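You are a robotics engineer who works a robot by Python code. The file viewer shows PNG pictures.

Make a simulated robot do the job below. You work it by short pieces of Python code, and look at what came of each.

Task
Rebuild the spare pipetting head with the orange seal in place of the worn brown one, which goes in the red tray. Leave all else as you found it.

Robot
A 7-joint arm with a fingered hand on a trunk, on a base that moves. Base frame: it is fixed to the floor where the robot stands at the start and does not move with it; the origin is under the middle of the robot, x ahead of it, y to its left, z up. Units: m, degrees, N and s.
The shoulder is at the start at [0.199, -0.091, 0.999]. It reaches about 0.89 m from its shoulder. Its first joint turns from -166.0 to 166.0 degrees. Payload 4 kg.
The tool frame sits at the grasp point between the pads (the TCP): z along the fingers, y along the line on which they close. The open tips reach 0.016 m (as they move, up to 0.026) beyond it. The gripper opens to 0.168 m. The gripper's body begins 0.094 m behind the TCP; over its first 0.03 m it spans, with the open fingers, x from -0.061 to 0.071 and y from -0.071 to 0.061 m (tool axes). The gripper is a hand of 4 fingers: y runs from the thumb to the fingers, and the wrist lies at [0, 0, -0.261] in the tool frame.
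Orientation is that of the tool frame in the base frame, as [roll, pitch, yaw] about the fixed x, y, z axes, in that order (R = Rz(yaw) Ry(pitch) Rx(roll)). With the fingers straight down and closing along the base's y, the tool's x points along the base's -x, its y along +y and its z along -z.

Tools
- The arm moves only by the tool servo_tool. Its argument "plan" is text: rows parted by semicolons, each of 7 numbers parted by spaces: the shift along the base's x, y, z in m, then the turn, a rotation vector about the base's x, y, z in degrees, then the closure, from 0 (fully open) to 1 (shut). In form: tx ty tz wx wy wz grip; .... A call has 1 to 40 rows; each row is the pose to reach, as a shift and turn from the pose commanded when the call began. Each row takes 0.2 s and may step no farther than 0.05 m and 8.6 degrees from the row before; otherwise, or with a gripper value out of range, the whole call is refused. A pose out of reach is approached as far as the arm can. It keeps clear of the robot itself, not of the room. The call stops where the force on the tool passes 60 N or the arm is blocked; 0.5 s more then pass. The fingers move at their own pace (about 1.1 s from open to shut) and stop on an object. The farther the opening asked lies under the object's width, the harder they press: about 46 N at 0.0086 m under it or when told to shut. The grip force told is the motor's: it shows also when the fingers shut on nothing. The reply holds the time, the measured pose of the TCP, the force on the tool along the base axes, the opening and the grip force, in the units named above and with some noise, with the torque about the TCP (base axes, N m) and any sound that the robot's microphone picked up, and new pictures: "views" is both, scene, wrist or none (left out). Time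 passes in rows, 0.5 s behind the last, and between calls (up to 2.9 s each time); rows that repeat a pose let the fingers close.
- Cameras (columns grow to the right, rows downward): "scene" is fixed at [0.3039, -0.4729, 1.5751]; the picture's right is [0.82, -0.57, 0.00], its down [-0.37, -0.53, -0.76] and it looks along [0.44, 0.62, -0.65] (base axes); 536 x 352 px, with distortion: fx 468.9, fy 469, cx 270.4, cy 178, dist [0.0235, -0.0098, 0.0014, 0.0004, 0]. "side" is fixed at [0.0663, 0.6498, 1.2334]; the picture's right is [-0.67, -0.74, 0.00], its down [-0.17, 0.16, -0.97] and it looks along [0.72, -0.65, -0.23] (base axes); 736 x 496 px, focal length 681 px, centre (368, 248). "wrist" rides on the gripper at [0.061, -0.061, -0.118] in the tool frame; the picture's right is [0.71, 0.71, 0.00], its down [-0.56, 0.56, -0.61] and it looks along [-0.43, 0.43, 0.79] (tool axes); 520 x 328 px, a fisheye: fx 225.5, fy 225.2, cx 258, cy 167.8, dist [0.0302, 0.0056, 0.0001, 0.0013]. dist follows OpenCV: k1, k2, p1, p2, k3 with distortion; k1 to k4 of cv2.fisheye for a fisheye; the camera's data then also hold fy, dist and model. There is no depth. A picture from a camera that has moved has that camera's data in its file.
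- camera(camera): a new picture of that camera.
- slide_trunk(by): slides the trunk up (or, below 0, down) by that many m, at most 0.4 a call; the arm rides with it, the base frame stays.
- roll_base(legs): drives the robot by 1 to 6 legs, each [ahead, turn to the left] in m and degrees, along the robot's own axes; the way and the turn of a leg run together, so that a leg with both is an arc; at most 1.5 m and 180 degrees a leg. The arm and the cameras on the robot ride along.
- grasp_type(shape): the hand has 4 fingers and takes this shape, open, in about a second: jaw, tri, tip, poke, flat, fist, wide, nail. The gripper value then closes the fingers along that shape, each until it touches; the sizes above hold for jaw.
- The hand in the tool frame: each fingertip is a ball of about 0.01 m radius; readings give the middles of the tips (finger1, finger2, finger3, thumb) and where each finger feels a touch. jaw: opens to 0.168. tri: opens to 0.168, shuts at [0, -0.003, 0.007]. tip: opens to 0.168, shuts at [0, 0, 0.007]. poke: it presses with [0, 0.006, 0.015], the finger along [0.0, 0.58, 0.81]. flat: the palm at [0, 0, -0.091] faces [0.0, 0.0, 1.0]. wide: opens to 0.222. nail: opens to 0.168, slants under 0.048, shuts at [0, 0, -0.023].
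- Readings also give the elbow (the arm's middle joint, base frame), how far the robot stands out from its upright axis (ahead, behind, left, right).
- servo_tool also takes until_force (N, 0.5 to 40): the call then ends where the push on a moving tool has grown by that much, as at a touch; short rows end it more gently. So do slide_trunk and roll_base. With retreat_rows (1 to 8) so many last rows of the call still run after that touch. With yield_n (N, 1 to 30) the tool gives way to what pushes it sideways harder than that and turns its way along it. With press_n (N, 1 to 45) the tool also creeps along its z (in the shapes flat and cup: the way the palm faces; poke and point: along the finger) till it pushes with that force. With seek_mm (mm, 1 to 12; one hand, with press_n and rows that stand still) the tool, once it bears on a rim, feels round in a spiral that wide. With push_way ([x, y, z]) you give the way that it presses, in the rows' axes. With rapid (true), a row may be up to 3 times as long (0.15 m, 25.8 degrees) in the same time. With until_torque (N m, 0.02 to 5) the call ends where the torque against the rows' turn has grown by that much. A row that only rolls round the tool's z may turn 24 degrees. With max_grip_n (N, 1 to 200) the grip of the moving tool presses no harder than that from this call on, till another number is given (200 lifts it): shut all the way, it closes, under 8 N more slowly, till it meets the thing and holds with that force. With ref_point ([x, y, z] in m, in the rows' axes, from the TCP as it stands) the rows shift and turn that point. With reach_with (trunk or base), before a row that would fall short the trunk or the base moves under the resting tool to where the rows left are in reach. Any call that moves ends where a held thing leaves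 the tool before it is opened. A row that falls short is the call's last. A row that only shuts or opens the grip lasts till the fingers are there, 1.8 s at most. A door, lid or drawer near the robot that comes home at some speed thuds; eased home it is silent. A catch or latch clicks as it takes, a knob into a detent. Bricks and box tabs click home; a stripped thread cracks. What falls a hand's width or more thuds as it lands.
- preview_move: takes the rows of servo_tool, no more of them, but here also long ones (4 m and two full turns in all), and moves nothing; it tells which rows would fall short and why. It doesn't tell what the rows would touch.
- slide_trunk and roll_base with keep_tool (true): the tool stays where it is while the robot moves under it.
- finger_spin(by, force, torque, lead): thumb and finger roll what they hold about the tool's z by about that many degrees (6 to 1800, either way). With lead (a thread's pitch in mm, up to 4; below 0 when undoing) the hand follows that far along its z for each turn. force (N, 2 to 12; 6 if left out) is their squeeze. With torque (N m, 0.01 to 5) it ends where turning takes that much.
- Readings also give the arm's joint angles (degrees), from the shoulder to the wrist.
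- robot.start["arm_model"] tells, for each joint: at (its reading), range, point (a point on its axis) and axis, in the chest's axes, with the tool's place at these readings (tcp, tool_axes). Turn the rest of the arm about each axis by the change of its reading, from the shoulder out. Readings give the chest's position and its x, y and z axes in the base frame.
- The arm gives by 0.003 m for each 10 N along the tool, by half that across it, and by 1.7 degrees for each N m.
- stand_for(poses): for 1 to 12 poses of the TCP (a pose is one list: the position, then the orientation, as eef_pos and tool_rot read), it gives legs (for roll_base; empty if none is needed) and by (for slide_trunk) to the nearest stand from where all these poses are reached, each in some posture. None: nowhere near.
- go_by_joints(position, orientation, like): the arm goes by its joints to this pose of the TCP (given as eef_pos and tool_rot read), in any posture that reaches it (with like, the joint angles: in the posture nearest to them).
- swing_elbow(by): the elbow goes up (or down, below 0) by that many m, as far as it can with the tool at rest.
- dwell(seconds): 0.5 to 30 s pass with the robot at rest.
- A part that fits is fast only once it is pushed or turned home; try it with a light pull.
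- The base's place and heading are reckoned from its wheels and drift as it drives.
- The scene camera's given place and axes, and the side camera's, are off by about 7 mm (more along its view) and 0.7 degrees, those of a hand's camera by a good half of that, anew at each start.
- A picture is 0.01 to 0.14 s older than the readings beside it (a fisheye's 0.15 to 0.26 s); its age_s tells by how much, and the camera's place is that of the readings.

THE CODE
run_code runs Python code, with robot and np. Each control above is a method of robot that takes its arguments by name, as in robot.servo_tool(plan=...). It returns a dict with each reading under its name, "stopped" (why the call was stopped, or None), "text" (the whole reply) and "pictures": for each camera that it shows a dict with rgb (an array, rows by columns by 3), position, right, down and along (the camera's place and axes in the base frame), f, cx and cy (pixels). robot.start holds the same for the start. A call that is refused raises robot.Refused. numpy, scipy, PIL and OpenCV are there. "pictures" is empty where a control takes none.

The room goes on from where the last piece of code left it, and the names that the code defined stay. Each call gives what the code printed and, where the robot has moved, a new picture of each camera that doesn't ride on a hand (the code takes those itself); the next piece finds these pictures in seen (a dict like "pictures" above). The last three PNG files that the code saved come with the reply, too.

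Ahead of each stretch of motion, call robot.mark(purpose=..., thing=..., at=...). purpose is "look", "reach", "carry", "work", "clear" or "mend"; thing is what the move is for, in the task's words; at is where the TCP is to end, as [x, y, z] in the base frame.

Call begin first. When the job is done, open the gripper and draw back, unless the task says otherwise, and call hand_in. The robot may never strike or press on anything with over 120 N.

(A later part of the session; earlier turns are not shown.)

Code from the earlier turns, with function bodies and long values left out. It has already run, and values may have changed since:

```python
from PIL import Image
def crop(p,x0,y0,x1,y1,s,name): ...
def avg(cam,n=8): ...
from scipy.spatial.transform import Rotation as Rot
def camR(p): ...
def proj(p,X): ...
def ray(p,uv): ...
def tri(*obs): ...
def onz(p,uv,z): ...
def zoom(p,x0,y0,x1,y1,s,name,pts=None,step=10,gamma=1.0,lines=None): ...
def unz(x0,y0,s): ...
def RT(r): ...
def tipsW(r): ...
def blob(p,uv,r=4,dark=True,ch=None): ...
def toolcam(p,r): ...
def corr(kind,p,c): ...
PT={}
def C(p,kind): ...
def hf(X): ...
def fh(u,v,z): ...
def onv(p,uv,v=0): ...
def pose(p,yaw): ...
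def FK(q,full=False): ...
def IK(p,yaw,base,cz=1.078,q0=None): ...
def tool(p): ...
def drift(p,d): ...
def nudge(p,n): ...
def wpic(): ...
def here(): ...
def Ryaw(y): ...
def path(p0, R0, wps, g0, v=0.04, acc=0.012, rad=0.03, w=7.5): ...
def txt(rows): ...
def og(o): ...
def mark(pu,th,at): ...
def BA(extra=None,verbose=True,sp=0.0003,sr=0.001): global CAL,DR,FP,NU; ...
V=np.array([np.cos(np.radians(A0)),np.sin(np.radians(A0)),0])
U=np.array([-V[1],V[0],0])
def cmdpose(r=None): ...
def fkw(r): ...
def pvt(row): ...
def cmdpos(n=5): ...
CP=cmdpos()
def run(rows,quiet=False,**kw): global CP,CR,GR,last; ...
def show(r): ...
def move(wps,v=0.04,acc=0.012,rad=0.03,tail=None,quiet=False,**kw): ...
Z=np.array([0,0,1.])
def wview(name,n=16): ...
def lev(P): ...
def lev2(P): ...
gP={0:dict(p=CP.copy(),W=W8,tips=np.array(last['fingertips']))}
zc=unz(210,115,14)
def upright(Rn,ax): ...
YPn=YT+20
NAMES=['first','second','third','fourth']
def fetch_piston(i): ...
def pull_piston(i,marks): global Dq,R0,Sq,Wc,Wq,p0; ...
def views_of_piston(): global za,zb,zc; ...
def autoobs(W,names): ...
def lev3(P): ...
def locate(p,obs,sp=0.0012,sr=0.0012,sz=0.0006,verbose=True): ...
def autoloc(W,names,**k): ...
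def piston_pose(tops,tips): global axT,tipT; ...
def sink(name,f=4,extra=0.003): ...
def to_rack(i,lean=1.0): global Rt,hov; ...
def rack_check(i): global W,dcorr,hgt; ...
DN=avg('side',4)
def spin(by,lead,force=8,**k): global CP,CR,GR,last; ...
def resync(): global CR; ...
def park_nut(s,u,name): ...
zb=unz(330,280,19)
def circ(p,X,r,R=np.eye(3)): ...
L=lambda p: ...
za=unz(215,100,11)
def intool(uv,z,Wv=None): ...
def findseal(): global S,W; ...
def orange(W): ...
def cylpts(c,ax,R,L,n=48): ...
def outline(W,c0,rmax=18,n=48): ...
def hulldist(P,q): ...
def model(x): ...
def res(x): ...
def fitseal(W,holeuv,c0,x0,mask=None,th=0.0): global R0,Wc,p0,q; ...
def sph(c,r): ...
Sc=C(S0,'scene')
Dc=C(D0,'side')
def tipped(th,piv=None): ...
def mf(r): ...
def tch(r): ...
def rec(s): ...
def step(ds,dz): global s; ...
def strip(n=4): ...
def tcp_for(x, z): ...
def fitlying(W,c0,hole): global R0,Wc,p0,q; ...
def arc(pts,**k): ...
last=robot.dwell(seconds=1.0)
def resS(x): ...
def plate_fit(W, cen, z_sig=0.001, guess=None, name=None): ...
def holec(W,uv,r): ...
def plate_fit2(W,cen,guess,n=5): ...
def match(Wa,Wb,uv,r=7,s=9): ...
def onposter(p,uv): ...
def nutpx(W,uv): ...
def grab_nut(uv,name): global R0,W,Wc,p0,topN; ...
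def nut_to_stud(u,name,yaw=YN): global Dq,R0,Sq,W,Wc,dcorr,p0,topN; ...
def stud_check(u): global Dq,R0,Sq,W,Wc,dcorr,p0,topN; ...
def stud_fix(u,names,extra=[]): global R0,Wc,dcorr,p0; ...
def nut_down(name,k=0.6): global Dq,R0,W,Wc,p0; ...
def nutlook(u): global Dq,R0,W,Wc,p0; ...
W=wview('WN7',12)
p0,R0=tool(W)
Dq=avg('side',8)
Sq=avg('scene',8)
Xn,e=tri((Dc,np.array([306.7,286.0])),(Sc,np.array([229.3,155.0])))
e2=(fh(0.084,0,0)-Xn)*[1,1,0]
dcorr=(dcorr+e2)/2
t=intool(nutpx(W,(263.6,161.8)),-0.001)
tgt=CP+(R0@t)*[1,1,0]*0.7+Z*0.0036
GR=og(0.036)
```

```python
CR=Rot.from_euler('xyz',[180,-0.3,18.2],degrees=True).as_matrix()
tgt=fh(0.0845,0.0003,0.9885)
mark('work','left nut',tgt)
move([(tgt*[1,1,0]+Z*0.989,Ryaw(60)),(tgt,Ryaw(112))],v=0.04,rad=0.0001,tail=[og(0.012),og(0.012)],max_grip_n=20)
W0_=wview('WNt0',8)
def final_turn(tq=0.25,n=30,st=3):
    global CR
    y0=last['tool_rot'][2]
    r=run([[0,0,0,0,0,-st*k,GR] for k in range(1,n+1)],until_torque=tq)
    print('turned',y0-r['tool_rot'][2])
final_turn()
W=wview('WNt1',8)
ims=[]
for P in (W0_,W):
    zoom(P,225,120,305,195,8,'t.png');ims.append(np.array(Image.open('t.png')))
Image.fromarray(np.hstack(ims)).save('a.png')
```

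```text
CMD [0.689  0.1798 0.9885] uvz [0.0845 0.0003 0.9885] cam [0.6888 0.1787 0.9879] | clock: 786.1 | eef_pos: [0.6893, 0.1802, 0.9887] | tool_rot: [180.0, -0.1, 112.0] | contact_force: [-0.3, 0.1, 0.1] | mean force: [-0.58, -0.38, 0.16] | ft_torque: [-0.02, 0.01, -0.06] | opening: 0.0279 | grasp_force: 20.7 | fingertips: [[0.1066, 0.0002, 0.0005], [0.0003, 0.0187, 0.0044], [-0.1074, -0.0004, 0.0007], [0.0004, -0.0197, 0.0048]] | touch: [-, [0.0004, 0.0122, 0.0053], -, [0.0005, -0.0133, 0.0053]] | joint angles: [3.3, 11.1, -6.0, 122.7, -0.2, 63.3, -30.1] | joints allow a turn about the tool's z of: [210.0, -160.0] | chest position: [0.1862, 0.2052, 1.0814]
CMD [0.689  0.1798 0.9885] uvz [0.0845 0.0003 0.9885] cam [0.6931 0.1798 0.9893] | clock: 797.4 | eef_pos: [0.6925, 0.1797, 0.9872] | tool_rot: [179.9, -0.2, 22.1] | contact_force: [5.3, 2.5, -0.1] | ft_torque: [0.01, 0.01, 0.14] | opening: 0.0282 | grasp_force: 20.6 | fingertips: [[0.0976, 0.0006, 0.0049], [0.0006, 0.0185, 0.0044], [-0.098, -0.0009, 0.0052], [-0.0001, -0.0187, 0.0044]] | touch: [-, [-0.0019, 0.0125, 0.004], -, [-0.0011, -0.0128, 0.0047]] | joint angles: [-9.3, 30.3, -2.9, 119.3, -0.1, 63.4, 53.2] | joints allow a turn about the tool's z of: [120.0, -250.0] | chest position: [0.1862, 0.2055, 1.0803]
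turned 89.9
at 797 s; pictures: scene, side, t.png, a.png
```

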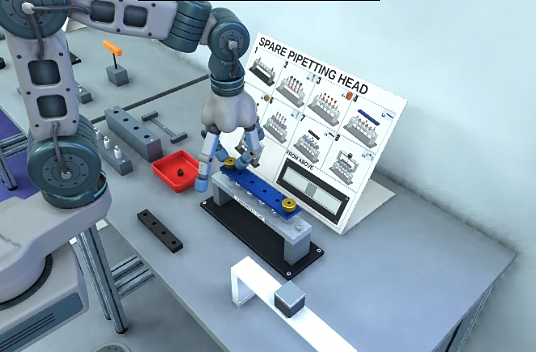

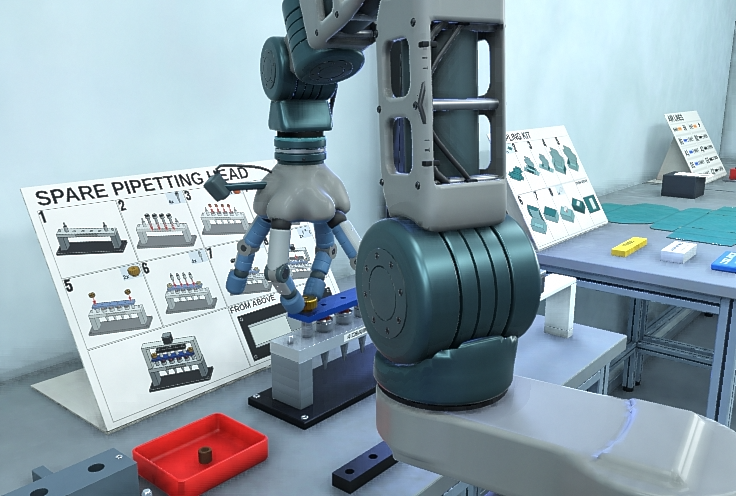

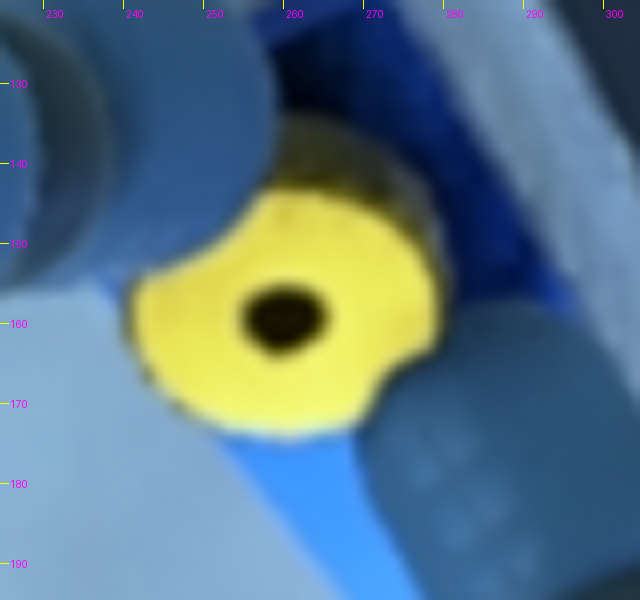

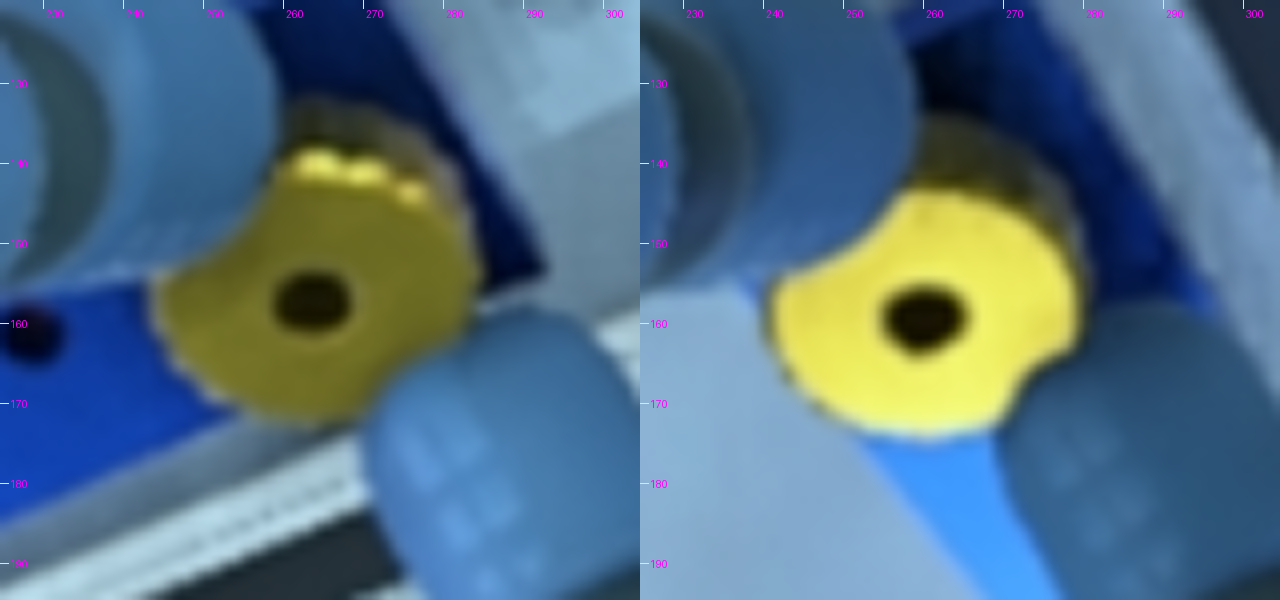

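```python
Dq2=avg('side',12);Sq2=avg('scene',12)
ims=[]
for P in (Dq,Dq2,DN):
    zoom(P,292,288,322,316,16,'t.png',gamma=0.8);ims.append(np.array(Image.open('t.png')))
Image.fromarray(np.hstack(ims)).save('a.png')
```

```text
at 797 s; pictures: t.png, a.png
```

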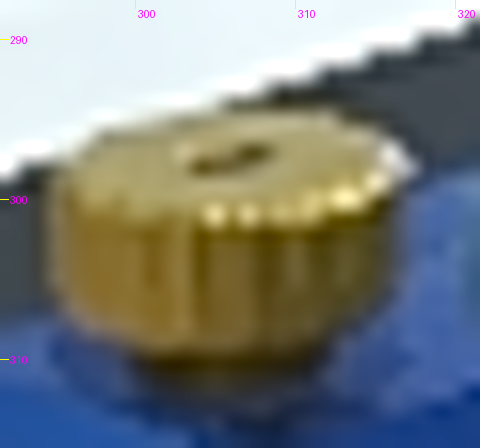

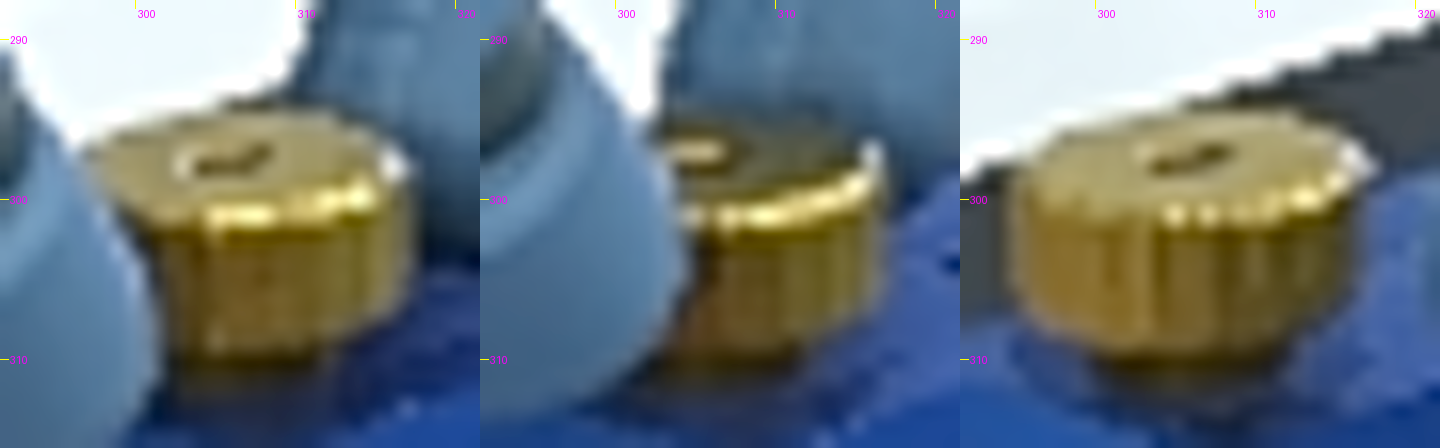

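```python
mark('work','left nut',fh(0.0845,0.0003,0.9875))
run([[0,0,0,0,0,0,og(0.036)]],quiet=True)
move([(fh(0.0843,0.0,0.9878),Ryaw(62))],v=0.04,tail=[1.0,1.0],max_grip_n=45)
W0_=wview('WNt0',8)
final_turn(0.3,n=20,st=2)
W=wview('WNt1',8)
ims=[]
for P in (W0_,W):
    zoom(P,225,120,305,195,8,'t.png');ims.append(np.array(Image.open('t.png')))
Image.fromarray(np.hstack(ims)).save('a.png')
```

```text
CMD [0.6887 0.1796 0.9878] uvz [0.0843 0.     0.9878] cam [0.6868 0.1802 0.986 ] | clock: 803.4 | eef_pos: [0.687, 0.1799, 0.9863] | tool_rot: [179.6, -0.1, 62.0] | contact_force: [-2.2, 0.9, -0.5] | mean force: [-2.33, 0.86, 0.22] | ft_torque: [-0.06, -0.05, 0.17] | opening: 0.0239 | grasp_force: 45.3 | fingertips: [[0.1106, -0.0007, -0.0004], [0.0001, 0.0197, 0.0059], [-0.1088, -0.0007, -0.0011], [-0.0002, -0.0163, 0.0043]] | touch: [-, [-0.0015, 0.0149, 0.0063], -, [0.0006, -0.0116, 0.0052]] | joint angles: [-3.7, 22.1, -5.3, 122.3, -0.1, 62.5, 15.8] | joints allow a turn about the tool's z of: [160.0, -210.0] | chest position: [0.1864, 0.206, 1.0813]
CMD [0.6887 0.1796 0.9878] uvz [0.0843 0.     0.9878] cam [0.6852 0.1789 0.9855] | clock: 808.5 | eef_pos: [0.684, 0.1786, 0.9865] | tool_rot: [179.7, 0.4, 22.3] | contact_force: [-10.2, -1.6, -0.2] | ft_torque: [-0.01, 0.03, 0.35] | opening: 0.0243 | grasp_force: 44.4 | fingertips: [[0.0968, 0.0, 0.0049], [0.0, 0.0185, 0.0051], [-0.1045, -0.0005, 0.0021], [-0.0002, -0.0163, 0.0043]] | touch: [-, [0.0013, 0.0132, 0.0053], -, [0.002, -0.0124, 0.005]] | joint angles: [-9.3, 30.0, -3.5, 120.6, 1.1, 63.1, 52.0] | joints allow a turn about the tool's z of: [120.0, -250.0] | chest position: [0.1845, 0.2044, 1.0807]
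turned 39.7
at 808 s; pictures: scene, side, t.png, a.png
```

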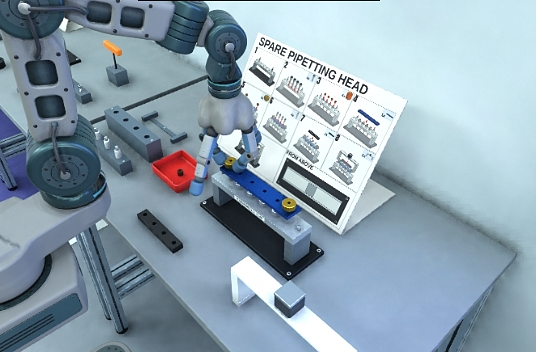

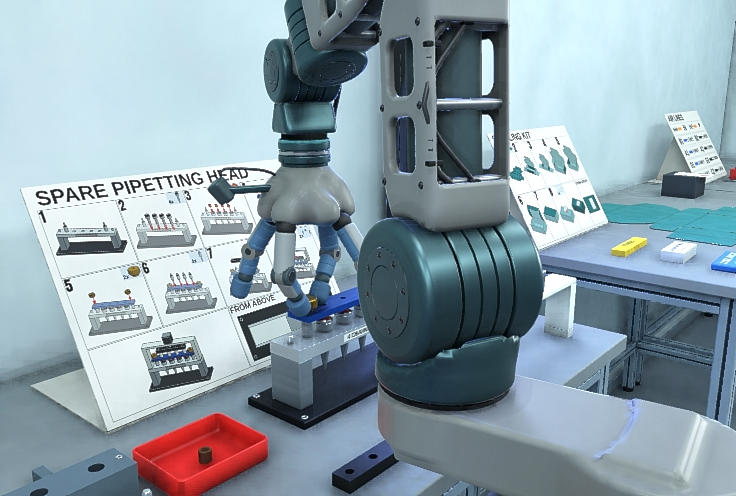

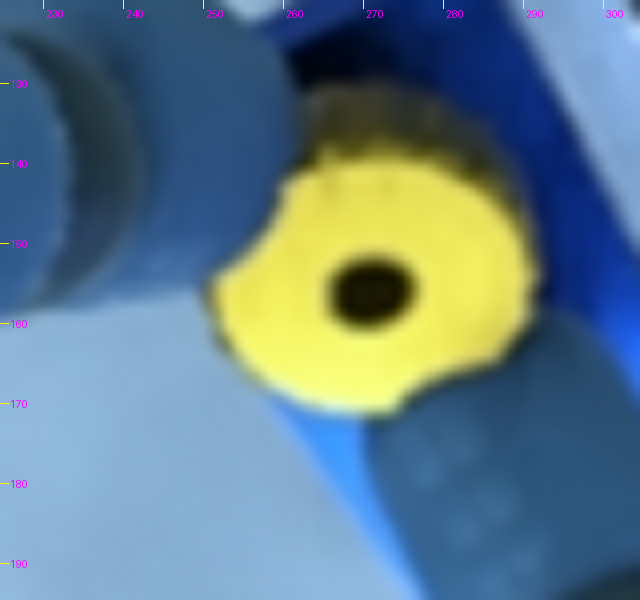

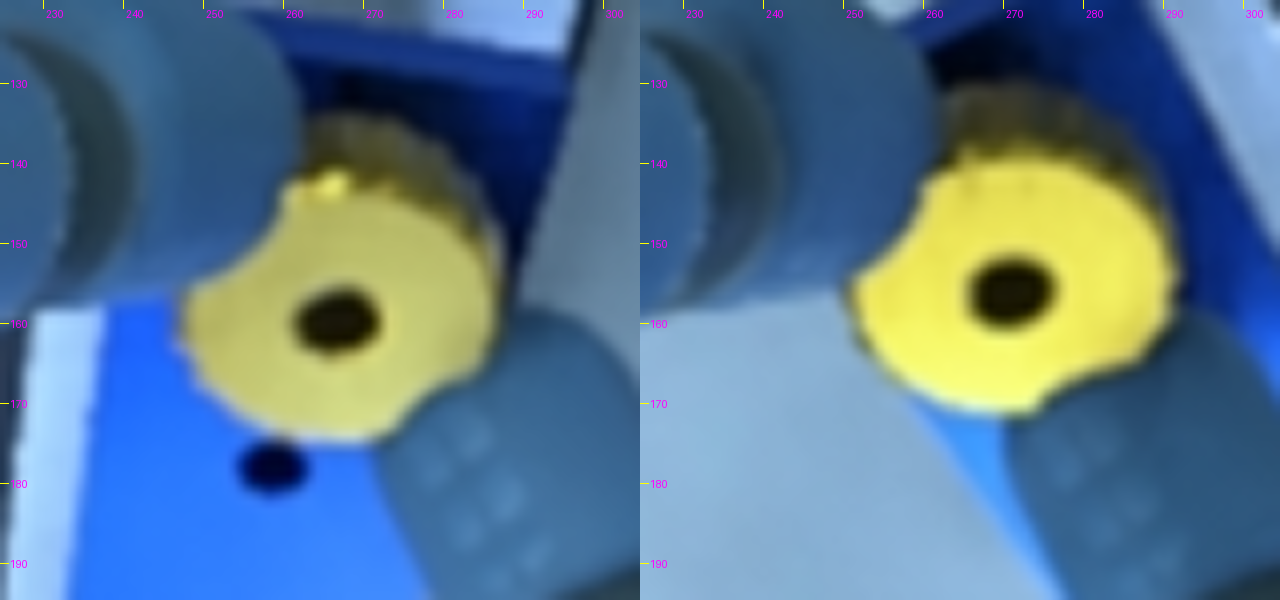

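```python
mark('clear','left nut',CP+Z*0.03)
run([[0,0,0,0,0,0,og(0.042)]],quiet=True)
tgt=fh(-0.0838,0.0,0.9885)
mark('reach','right nut',tgt)
move([(CP+Z*0.032,None,None,0.02),(tgt+Z*0.034,YPn),(tgt+Z*0.018,None,None,0.012)],v=0.035,rad=0.018)
W=wview('WNt2',8);Wc=C(W,'wrist');p0,R0=tool(W)
uv=nutpx(W,proj(Wc,fh(-0.084,0,0.9848))[0]);X=onz(Wc,uv,0.9848);print(uv,hf(X),R0.T@(X-p0))
zoom(W,160,60,380,240,5,'a.png',step=20,pts=[uv])
```

```text
CMD [0.7102 0.0129 1.0065] uvz [-0.0838 -0.      1.0065] cam [0.7086 0.0113 1.0061] | clock: 814.4 | eef_pos: [0.7103, 0.0106, 1.006] | tool_rot: [179.6, 0.0, 117.0] | contact_force: [-0.1, -0.4, -0.3] | ft_torque: [-0.01, 0.01, 0.01] | opening: 0.0423 | grasp_force: 0.1 | fingertips: [[0.1235, 0.0003, -0.0125], [-0.0002, 0.03, 0.0061], [-0.1244, -0.0006, -0.0121], [-0.0007, -0.0308, 0.0075]] | joint angles: [21.9, 11.5, 5.5, 105.8, -0.9, 68.4, -53.5] | joints allow a turn about the tool's z of: [240.0, -130.0] | chest position: [0.1862, 0.2051, 1.0817]
[264.35222506 141.08389568] [-0.0843 -0.0008  0.9848] [0.00062957 0.00002453 0.02141607]
at 814 s; pictures: scene, side, a.png
```

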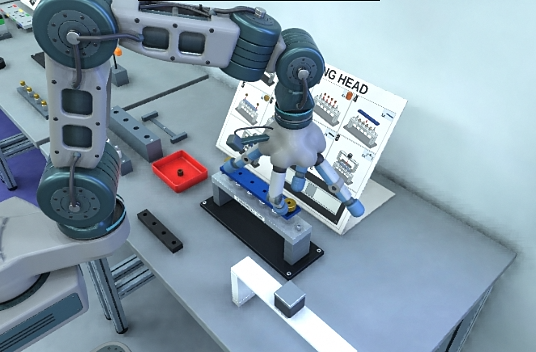

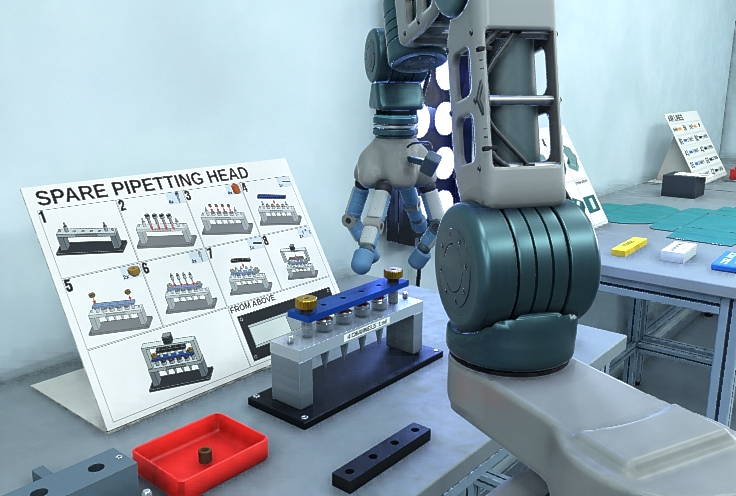

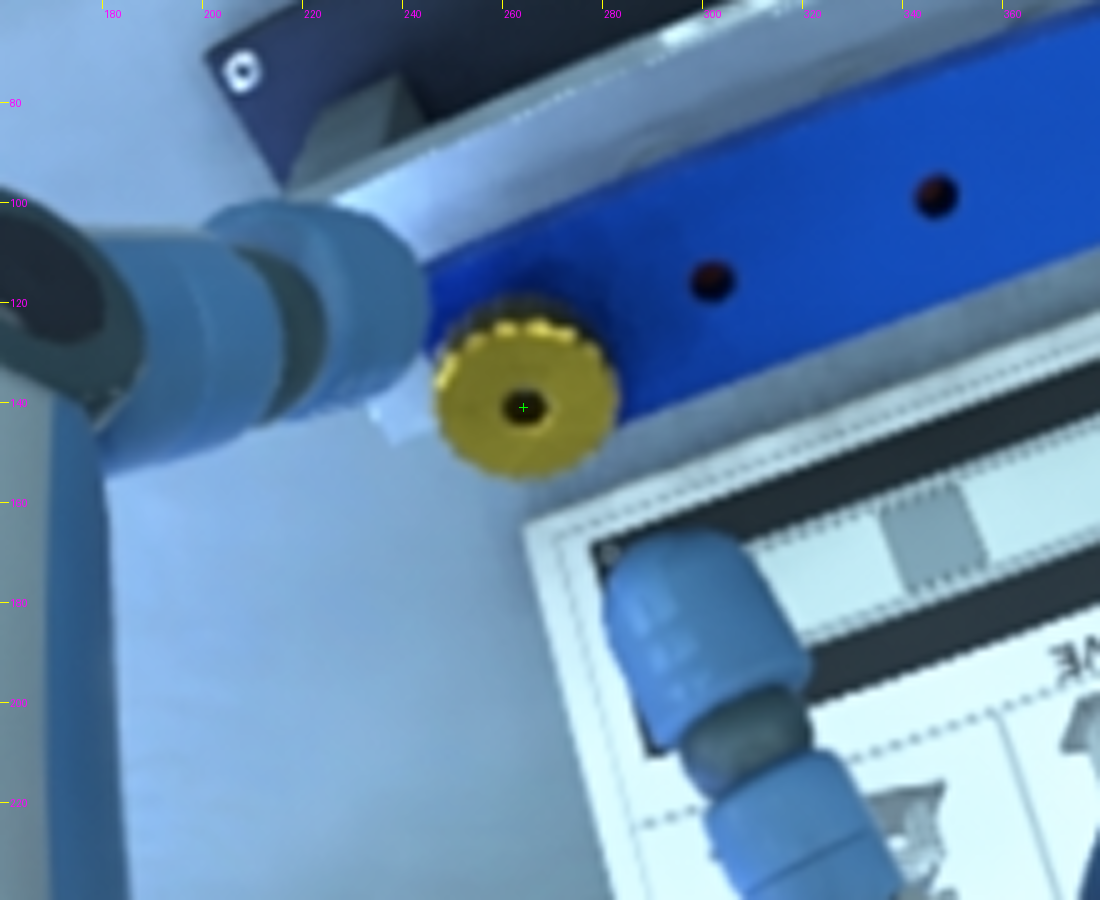

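```python
tgt=CP-Z*0.0185
move([(tgt,)],v=0.007,tail=[1.0,1.0],max_grip_n=45)
mark('work','right nut',tgt)
final_turn(0.27,n=16,st=2.5)
```

```text
CMD [0.7102 0.0129 0.988 ] uvz [-0.0838 -0.      0.988 ] cam [0.7098 0.011  0.9866] | clock: 817.5 | eef_pos: [0.7098, 0.0112, 0.9875] | tool_rot: [179.4, -0.1, 116.6] | contact_force: [-0.9, 0.4, -2.3] | mean force: [-0.28, -0.06, -0.34] | ft_torque: [0.01, -0.11, -0.16] | opening: 0.021 | grasp_force: 44.9 | fingertips: [[0.1047, 0.0, 0.0021], [0.0006, 0.0198, 0.0076], [-0.1031, 0.0006, 0.0028], [-0.0001, -0.018, 0.0053]] | touch: [-, [0.0005, 0.0136, 0.0071], -, [-0.0012, -0.0128, 0.0048]] | joint angles: [21.8, 11.8, 6.6, 108.5, -1.1, 64.7, -53.3] | joints allow a turn about the tool's z of: [240.0, -130.0] | chest position: [0.1865, 0.205, 1.0817]
CMD [0.7095 0.0125 0.9867] uvz [-0.084  -0.0008  0.9867] cam [0.7091 0.0117 0.9872] | clock: 821.9 | eef_pos: [0.7097, 0.0117, 0.9873] | tool_rot: [179.7, 0.0, 87.9] | contact_force: [-1.5, -1.1, 0.9] | ft_torque: [-0.01, -0.01, 0.22] | opening: 0.021 | grasp_force: 45.3 | fingertips: [[0.097, 0.0001, 0.0053], [0.0006, 0.0182, 0.0063], [-0.0965, -0.0002, 0.0052], [-0.0001, -0.018, 0.0053]] | touch: [-, [0.0001, 0.0125, 0.0061], -, [-0.0002, -0.0128, 0.0045]] | joint angles: [17.8, 17.3, 7.1, 108.0, -0.5, 64.6, -26.4] | joints allow a turn about the tool's z of: [210.0, -160.0] | chest position: [0.1862, 0.205, 1.0818] | stopped in row 13: the torque grew by the amount asked; the commanded pose is now the measured one
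turned 28.69999999999999
at 822 s; pictures: scene, side
```

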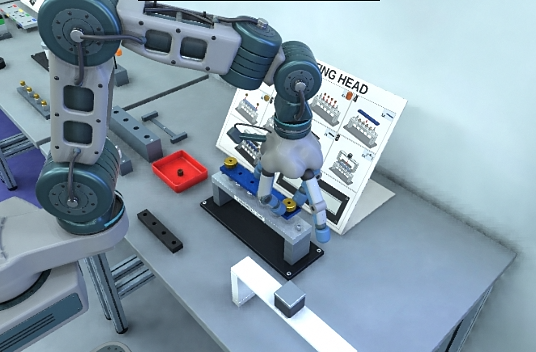

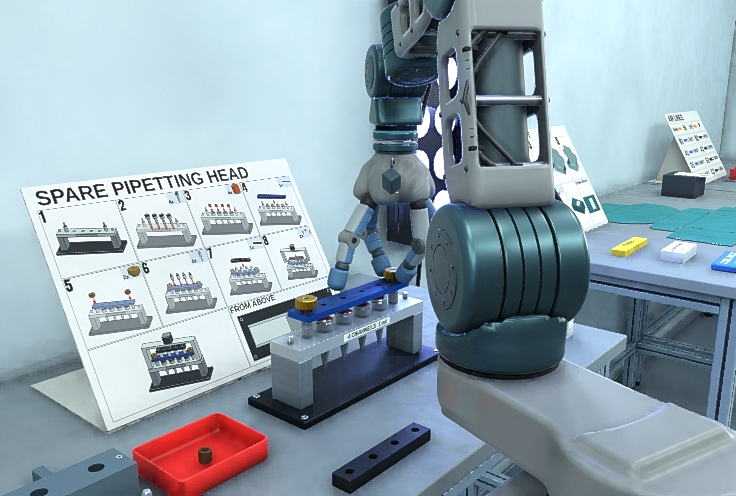

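```python
final_turn(0.12,n=8,st=2)
```

```text
CMD [0.7095 0.0123 0.986 ] uvz [-0.0842 -0.0007  0.986 ] cam [0.7089 0.0126 0.9873] | clock: 823.5 | eef_pos: [0.7096, 0.0117, 0.9872] | tool_rot: [179.3, -0.1, 81.9] | contact_force: [-0.9, -0.7, -1.0] | ft_torque: [0.0, 0.0, 0.25] | opening: 0.0214 | grasp_force: 45.3 | fingertips: [[0.097, 0.0001, 0.0053], [0.0006, 0.0182, 0.0063], [-0.0965, -0.0002, 0.0052], [-0.0001, -0.018, 0.0053]] | touch: [-, [0.0004, 0.0125, 0.0059], -, [0.0002, -0.0126, 0.006]] | joint angles: [17.0, 18.5, 7.0, 108.1, -0.8, 64.3, -20.6] | joints allow a turn about the tool's z of: [200.0, -160.0] | chest position: [0.1862, 0.2051, 1.0818] | stopped in row 4: the torque grew by the amount asked; the commanded pose is now the measured one
turned 6.0
at 824 s; pictures: scene, side
```

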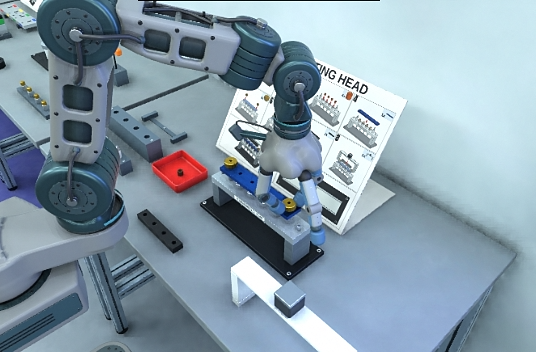

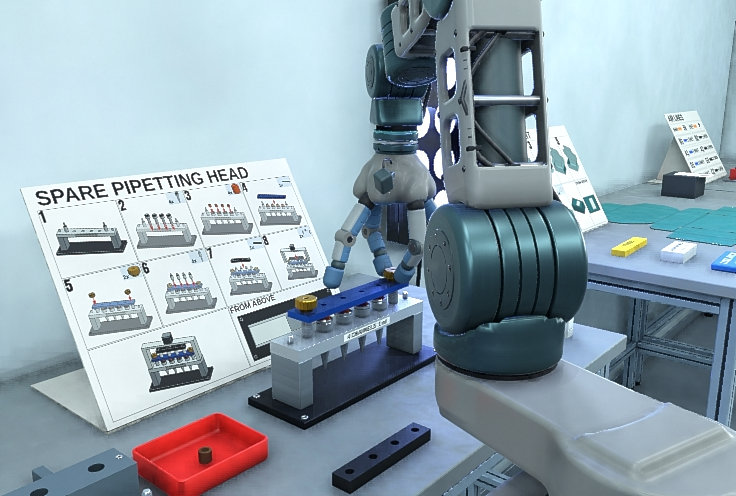

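```python
print(NAMES)
mark('clear','right nut',CP+Z*0.03)
run([[0,0,0,0,0,0,og(0.042)]],quiet=True)
def to_piston(i,first=False):
    global W,Wc,p0,R0
    g=PT['s%d'%i]*[1,1,0]+Z*(PT['s%d'%i][2]+0.0232);hov=g+Z*0.028;c0=CP.copy()
    mark('reach',NAMES[i]+' piston',g)
    move([(c0*[1,1,0]+Z*1.035,None,None,0.025),(fh(0.25,-0.06,1.035),YPn,og(0.032)),(hov+Z*0.055,),(hov,None,None,0.02)],v=0.045,rad=0.03)
    W=wview('Wb%d'%i,12);Wc=C(W,'wrist');p0,R0=tool(W)
    zoom(W,190,60,380,200,7,'a.png',pts=proj(Wc,[g+Z*0.009,PT['s%d'%i]]))
to_piston(3)
zoom(W,0,0,520,328,2.5,'b.png',step=20)
zoom(gP[3]['W'],190,60,380,200,7,'c.png')
```

```text
['first', 'second', 'third', 'fourth']
CMD [0.5251 0.6017 0.9365] uvz [ 0.5239 -0.1083  0.9365] cam [0.5236 0.6015 0.9372] | clock: 830.3 | eef_pos: [0.5249, 0.6013, 0.9359] | tool_rot: [179.9, 0.2, 116.6] | contact_force: [0.2, 0.0, -0.5] | ft_torque: [0.01, 0.0, 0.03] | opening: 0.033 | grasp_force: 0.0 | fingertips: [[0.1241, 0.0001, -0.0128], [0.0001, 0.0253, 0.0055], [-0.1225, 0.0005, -0.0135], [0.001, -0.0248, 0.0064]] | joint angles: [-48.4, -0.1, 5.6, 120.7, 0.3, 53.7, 27.7] | joints allow a turn about the tool's z of: [160.0, -210.0] | chest position: [0.1862, 0.2053, 1.0817]
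at 830 s; pictures: scene, side, a.png, b.png, c.png
```

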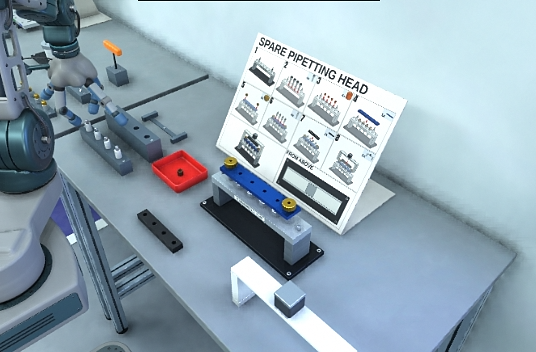

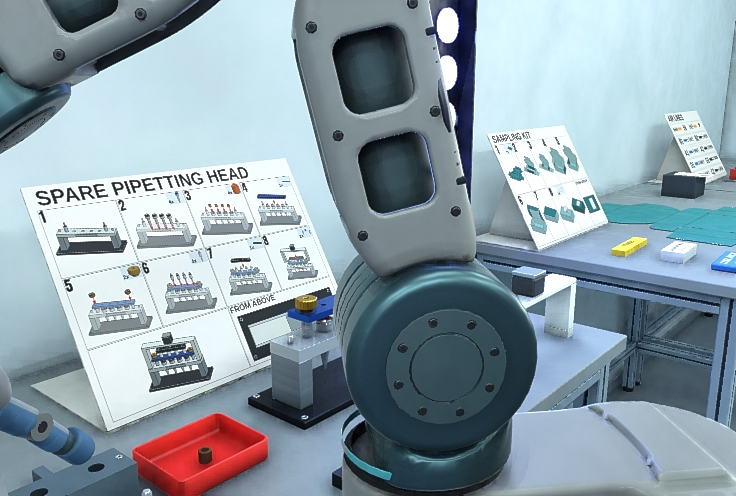

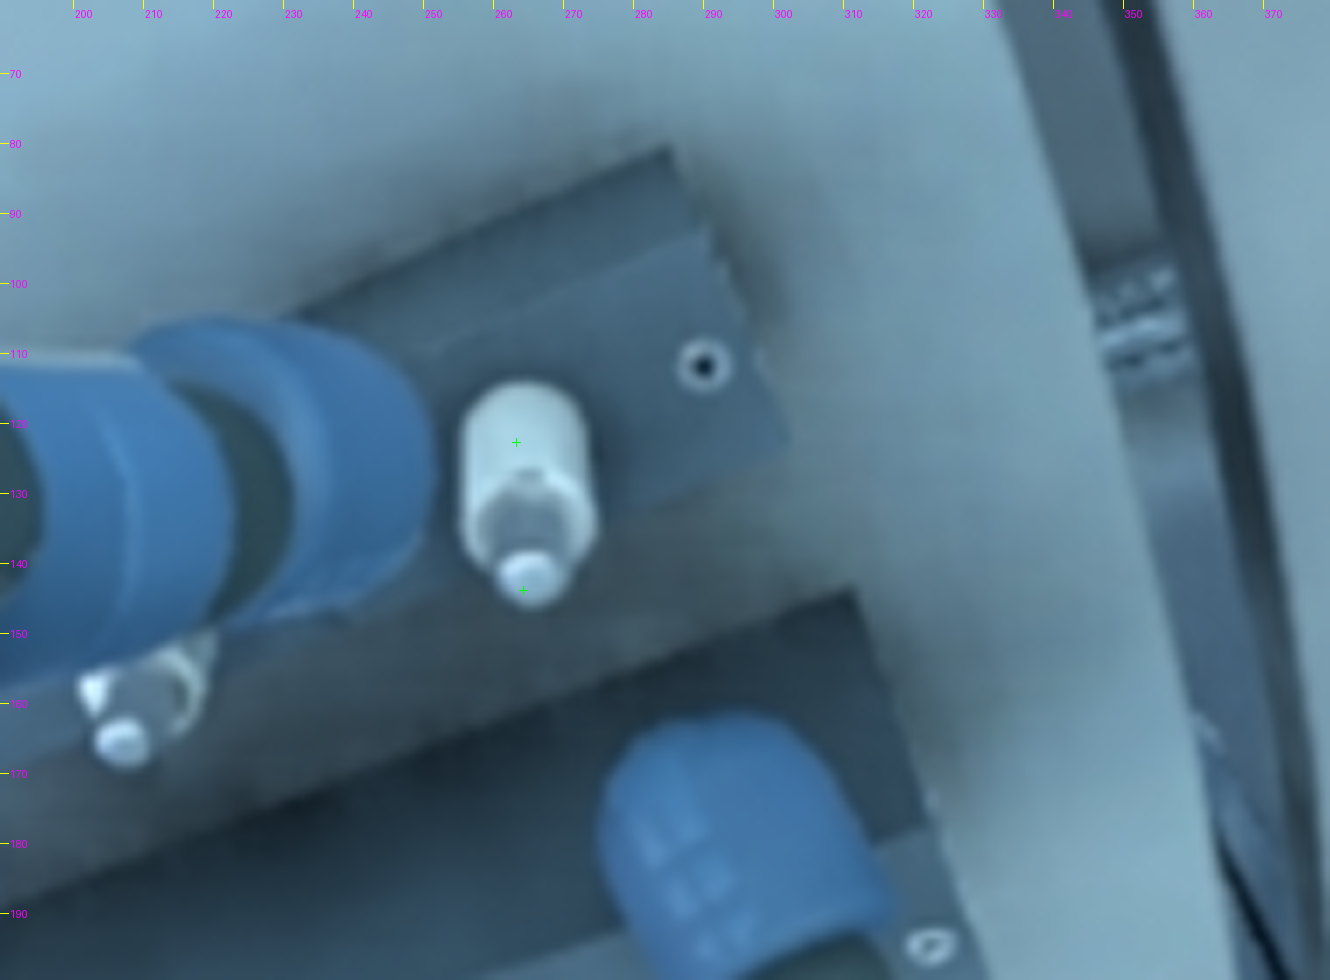

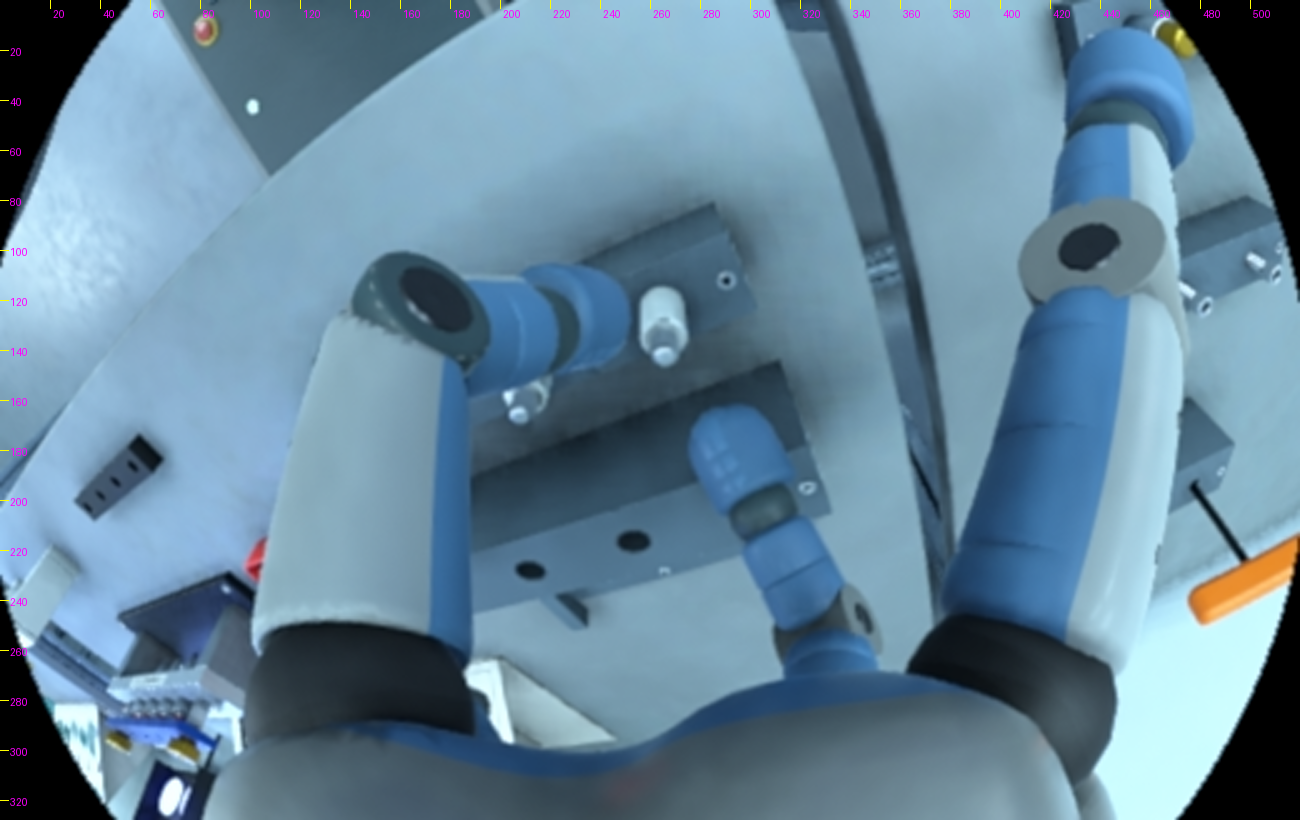

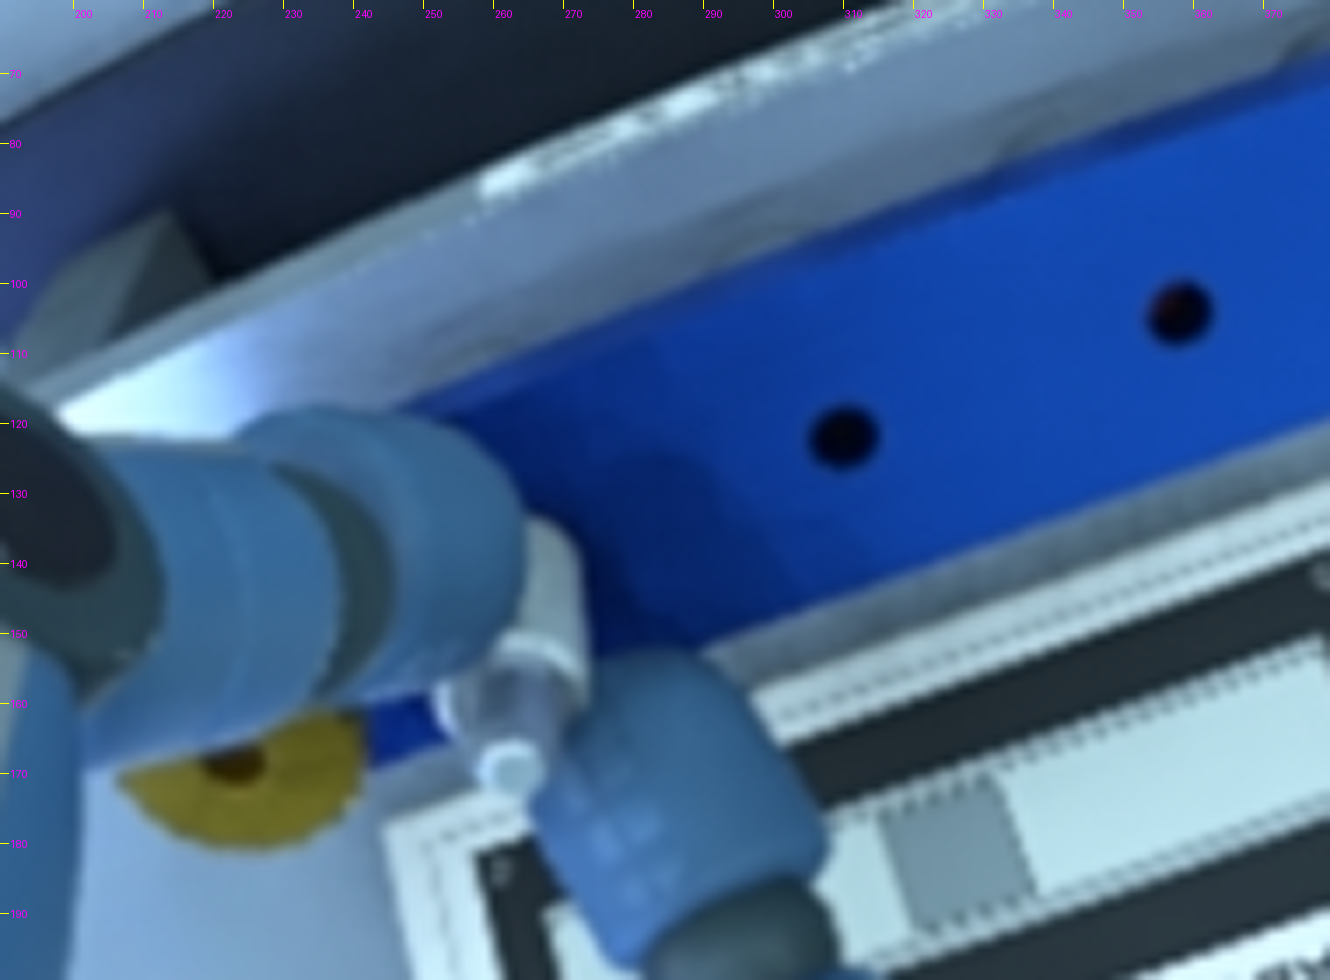

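```python
CR=Rot.from_euler('z',-0.6,degrees=True).as_matrix()@CR
def take_piston(i,uv):
    global W,Wc,p0,R0
    zr=PT['s%d'%i][2];X=onz(Wc,uv,zr+0.032);print(hf(X),R0.T@(X-p0))
    tgt=CP+(X-p0)*[1,1,0]*0.7;tgt[2]=zr+0.021
    mark('reach',NAMES[i]+' piston',tgt)
    move([(tgt+Z*0.014,YPn),(tgt,)],v=0.008,rad=0.005,tail=[og(0.004),og(0.004)],max_grip_n=12)
    W=wview('Wg%d'%i,8);zoom(W,220,110,320,190,10,'a.png')
    return last['grasp_force']>9 and 'touch' in last['text']
def carry_piston(i):
    global Wq,Dq,Sq,Wc,p0,R0
    hov=PT['ph%d'%i]+Z*(0.013+0.0495)
    mark('carry',NAMES[i]+' piston',hov-Z*0.041)
    move([(CP+Z*0.036,)],v=0.0075,until_force=8)
    if last['stopped']: return
    move([(CP*[1,1,0]+Z*1.05,),(fh(0.2,-0.04,1.065),),(hov+Z*0.03,),(hov,None,None,0.012)],v=0.045,rad=0.035)
    Wq=wview('Wh%d'%i);Dq=avg('side',8);Sq=avg('scene',8)
def look_piston(marks):
    global Wc,p0,R0,za,zb,zc
    Wc,(p0,R0)=autoloc(Wq,marks,sp=0.002,sz=0.0015);print('actual-cmd',hf(p0)-hf(CP))
    X=[p0+R0@[0,0.0,0.0495],p0+R0@[0,0.0,-0.0105]]
    zoom(Wq,240,100,300,190,12,'a.png',pts=proj(Wc,X),step=5);za=unz(240,100,12)
    u=proj(Dc,p0)[0].astype(int);zoom(Dq,u[0]-20,u[1]-15,u[0]+20,u[1]+58,15,'b.png',pts=proj(Dc,X),step=5);zb=unz(u[0]-20,u[1]-15,15)
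    u=proj(Sc,p0)[0].astype(int);zoom(Sq,u[0]-15,u[1]-12,u[0]+15,u[1]+33,22,'c.png',pts=proj(Sc,X),step=5);zc=unz(u[0]-15,u[1]-12,22)
if take_piston(3,[265.2,142.0]):
    carry_piston(3);look_piston(['ph1','ph2','screwFR'])
```

```text
[ 0.5251 -0.1093  0.9173] [ 0.00142682 -0.00004515  0.0192119 ]
CMD [0.5246 0.6026 0.9063] uvz [ 0.5248 -0.1086  0.9063] cam [0.5226 0.6025 0.9065] | clock: 833.1 | eef_pos: [0.5244, 0.6033, 0.9062] | tool_rot: [179.9, 0.1, 117.1] | contact_force: [0.2, -0.4, -0.6] | mean force: [0.12, 0.51, -0.02] | ft_torque: [0.01, 0.0, 0.0] | opening: 0.0151 | grasp_force: 11.8 | fingertips: [[0.1094, -0.0005, -0.001], [0.0003, 0.0139, 0.0048], [-0.1069, -0.0002, 0.0006], [-0.0004, -0.0139, 0.005]] | touch: [-, [-0.0016, 0.0079, 0.005], -, [-0.0007, -0.0065, 0.0046]] | joint angles: [-48.4, -0.3, 9.4, 123.0, 0.2, 47.6, 27.5] | joints allow a turn about the tool's z of: [160.0, -210.0] | chest position: [0.1862, 0.2053, 1.0817]
CMD [0.5246 0.6026 0.9424] uvz [ 0.5249 -0.1086  0.9424] cam [0.5229 0.6013 0.9413] | clock: 835.0 | eef_pos: [0.5237, 0.6023, 0.9421] | tool_rot: [179.9, 0.1, 117.1] | contact_force: [0.1, -0.5, 0.6] | ft_torque: [0.0, -0.03, -0.01] | opening: 0.0151 | grasp_force: 12.3 | fingertips: [[0.1052, 0.0005, 0.0019], [0.0003, 0.0139, 0.0048], [-0.0979, -0.0002, 0.0047], [-0.0004, -0.0139, 0.005]] | touch: [-, [-0.0008, 0.007, 0.0049], -, [-0.0008, -0.007, 0.0052]] | joint angles: [-48.3, -0.5, 5.2, 120.1, 0.3, 54.7, 27.5] | joints allow a turn about the tool's z of: [160.0, -210.0] | chest position: [0.1862, 0.2054, 1.0817]
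CMD [0.7066 0.0424 1.0311] uvz [-0.054   0.0002  1.0311] cam [0.7055 0.0424 1.0307] | clock: 840.0 | eef_pos: [0.7063, 0.0417, 1.0301] | tool_rot: [-179.7, 0.1, 117.1] | contact_force: [0.7, -0.7, -0.6] | ft_torque: [-0.02, 0.0, -0.05] | opening: 0.0141 | grasp_force: 11.9 | fingertips: [[0.0979, 0.0001, 0.0035], [0.0003, 0.0139, 0.0048], [-0.0979, -0.0002, 0.0047], [0.0, -0.0137, 0.0061]] | touch: [-, [-0.0009, 0.007, 0.005], -, [-0.0007, -0.0075, 0.0054]] | joint angles: [20.3, 8.6, 1.5, 105.8, 0.7, 72.8, -50.7] | joints allow a turn about the tool's z of: [230.0, -130.0] | chest position: [0.1863, 0.2052, 1.0818]
nudge mm [ 0.1 -0.4 -0.5] deg [ 0.02  0.01 -0.02] res [array([0.1, 0.1]), array([-0.2,  0.1]), array([ 0.1, -0.3])]
actual-cmd [-0.0006 -0.0004 -0.0009]
at 840 s; pictures: scene, side, a.png, b.png, c.png
```

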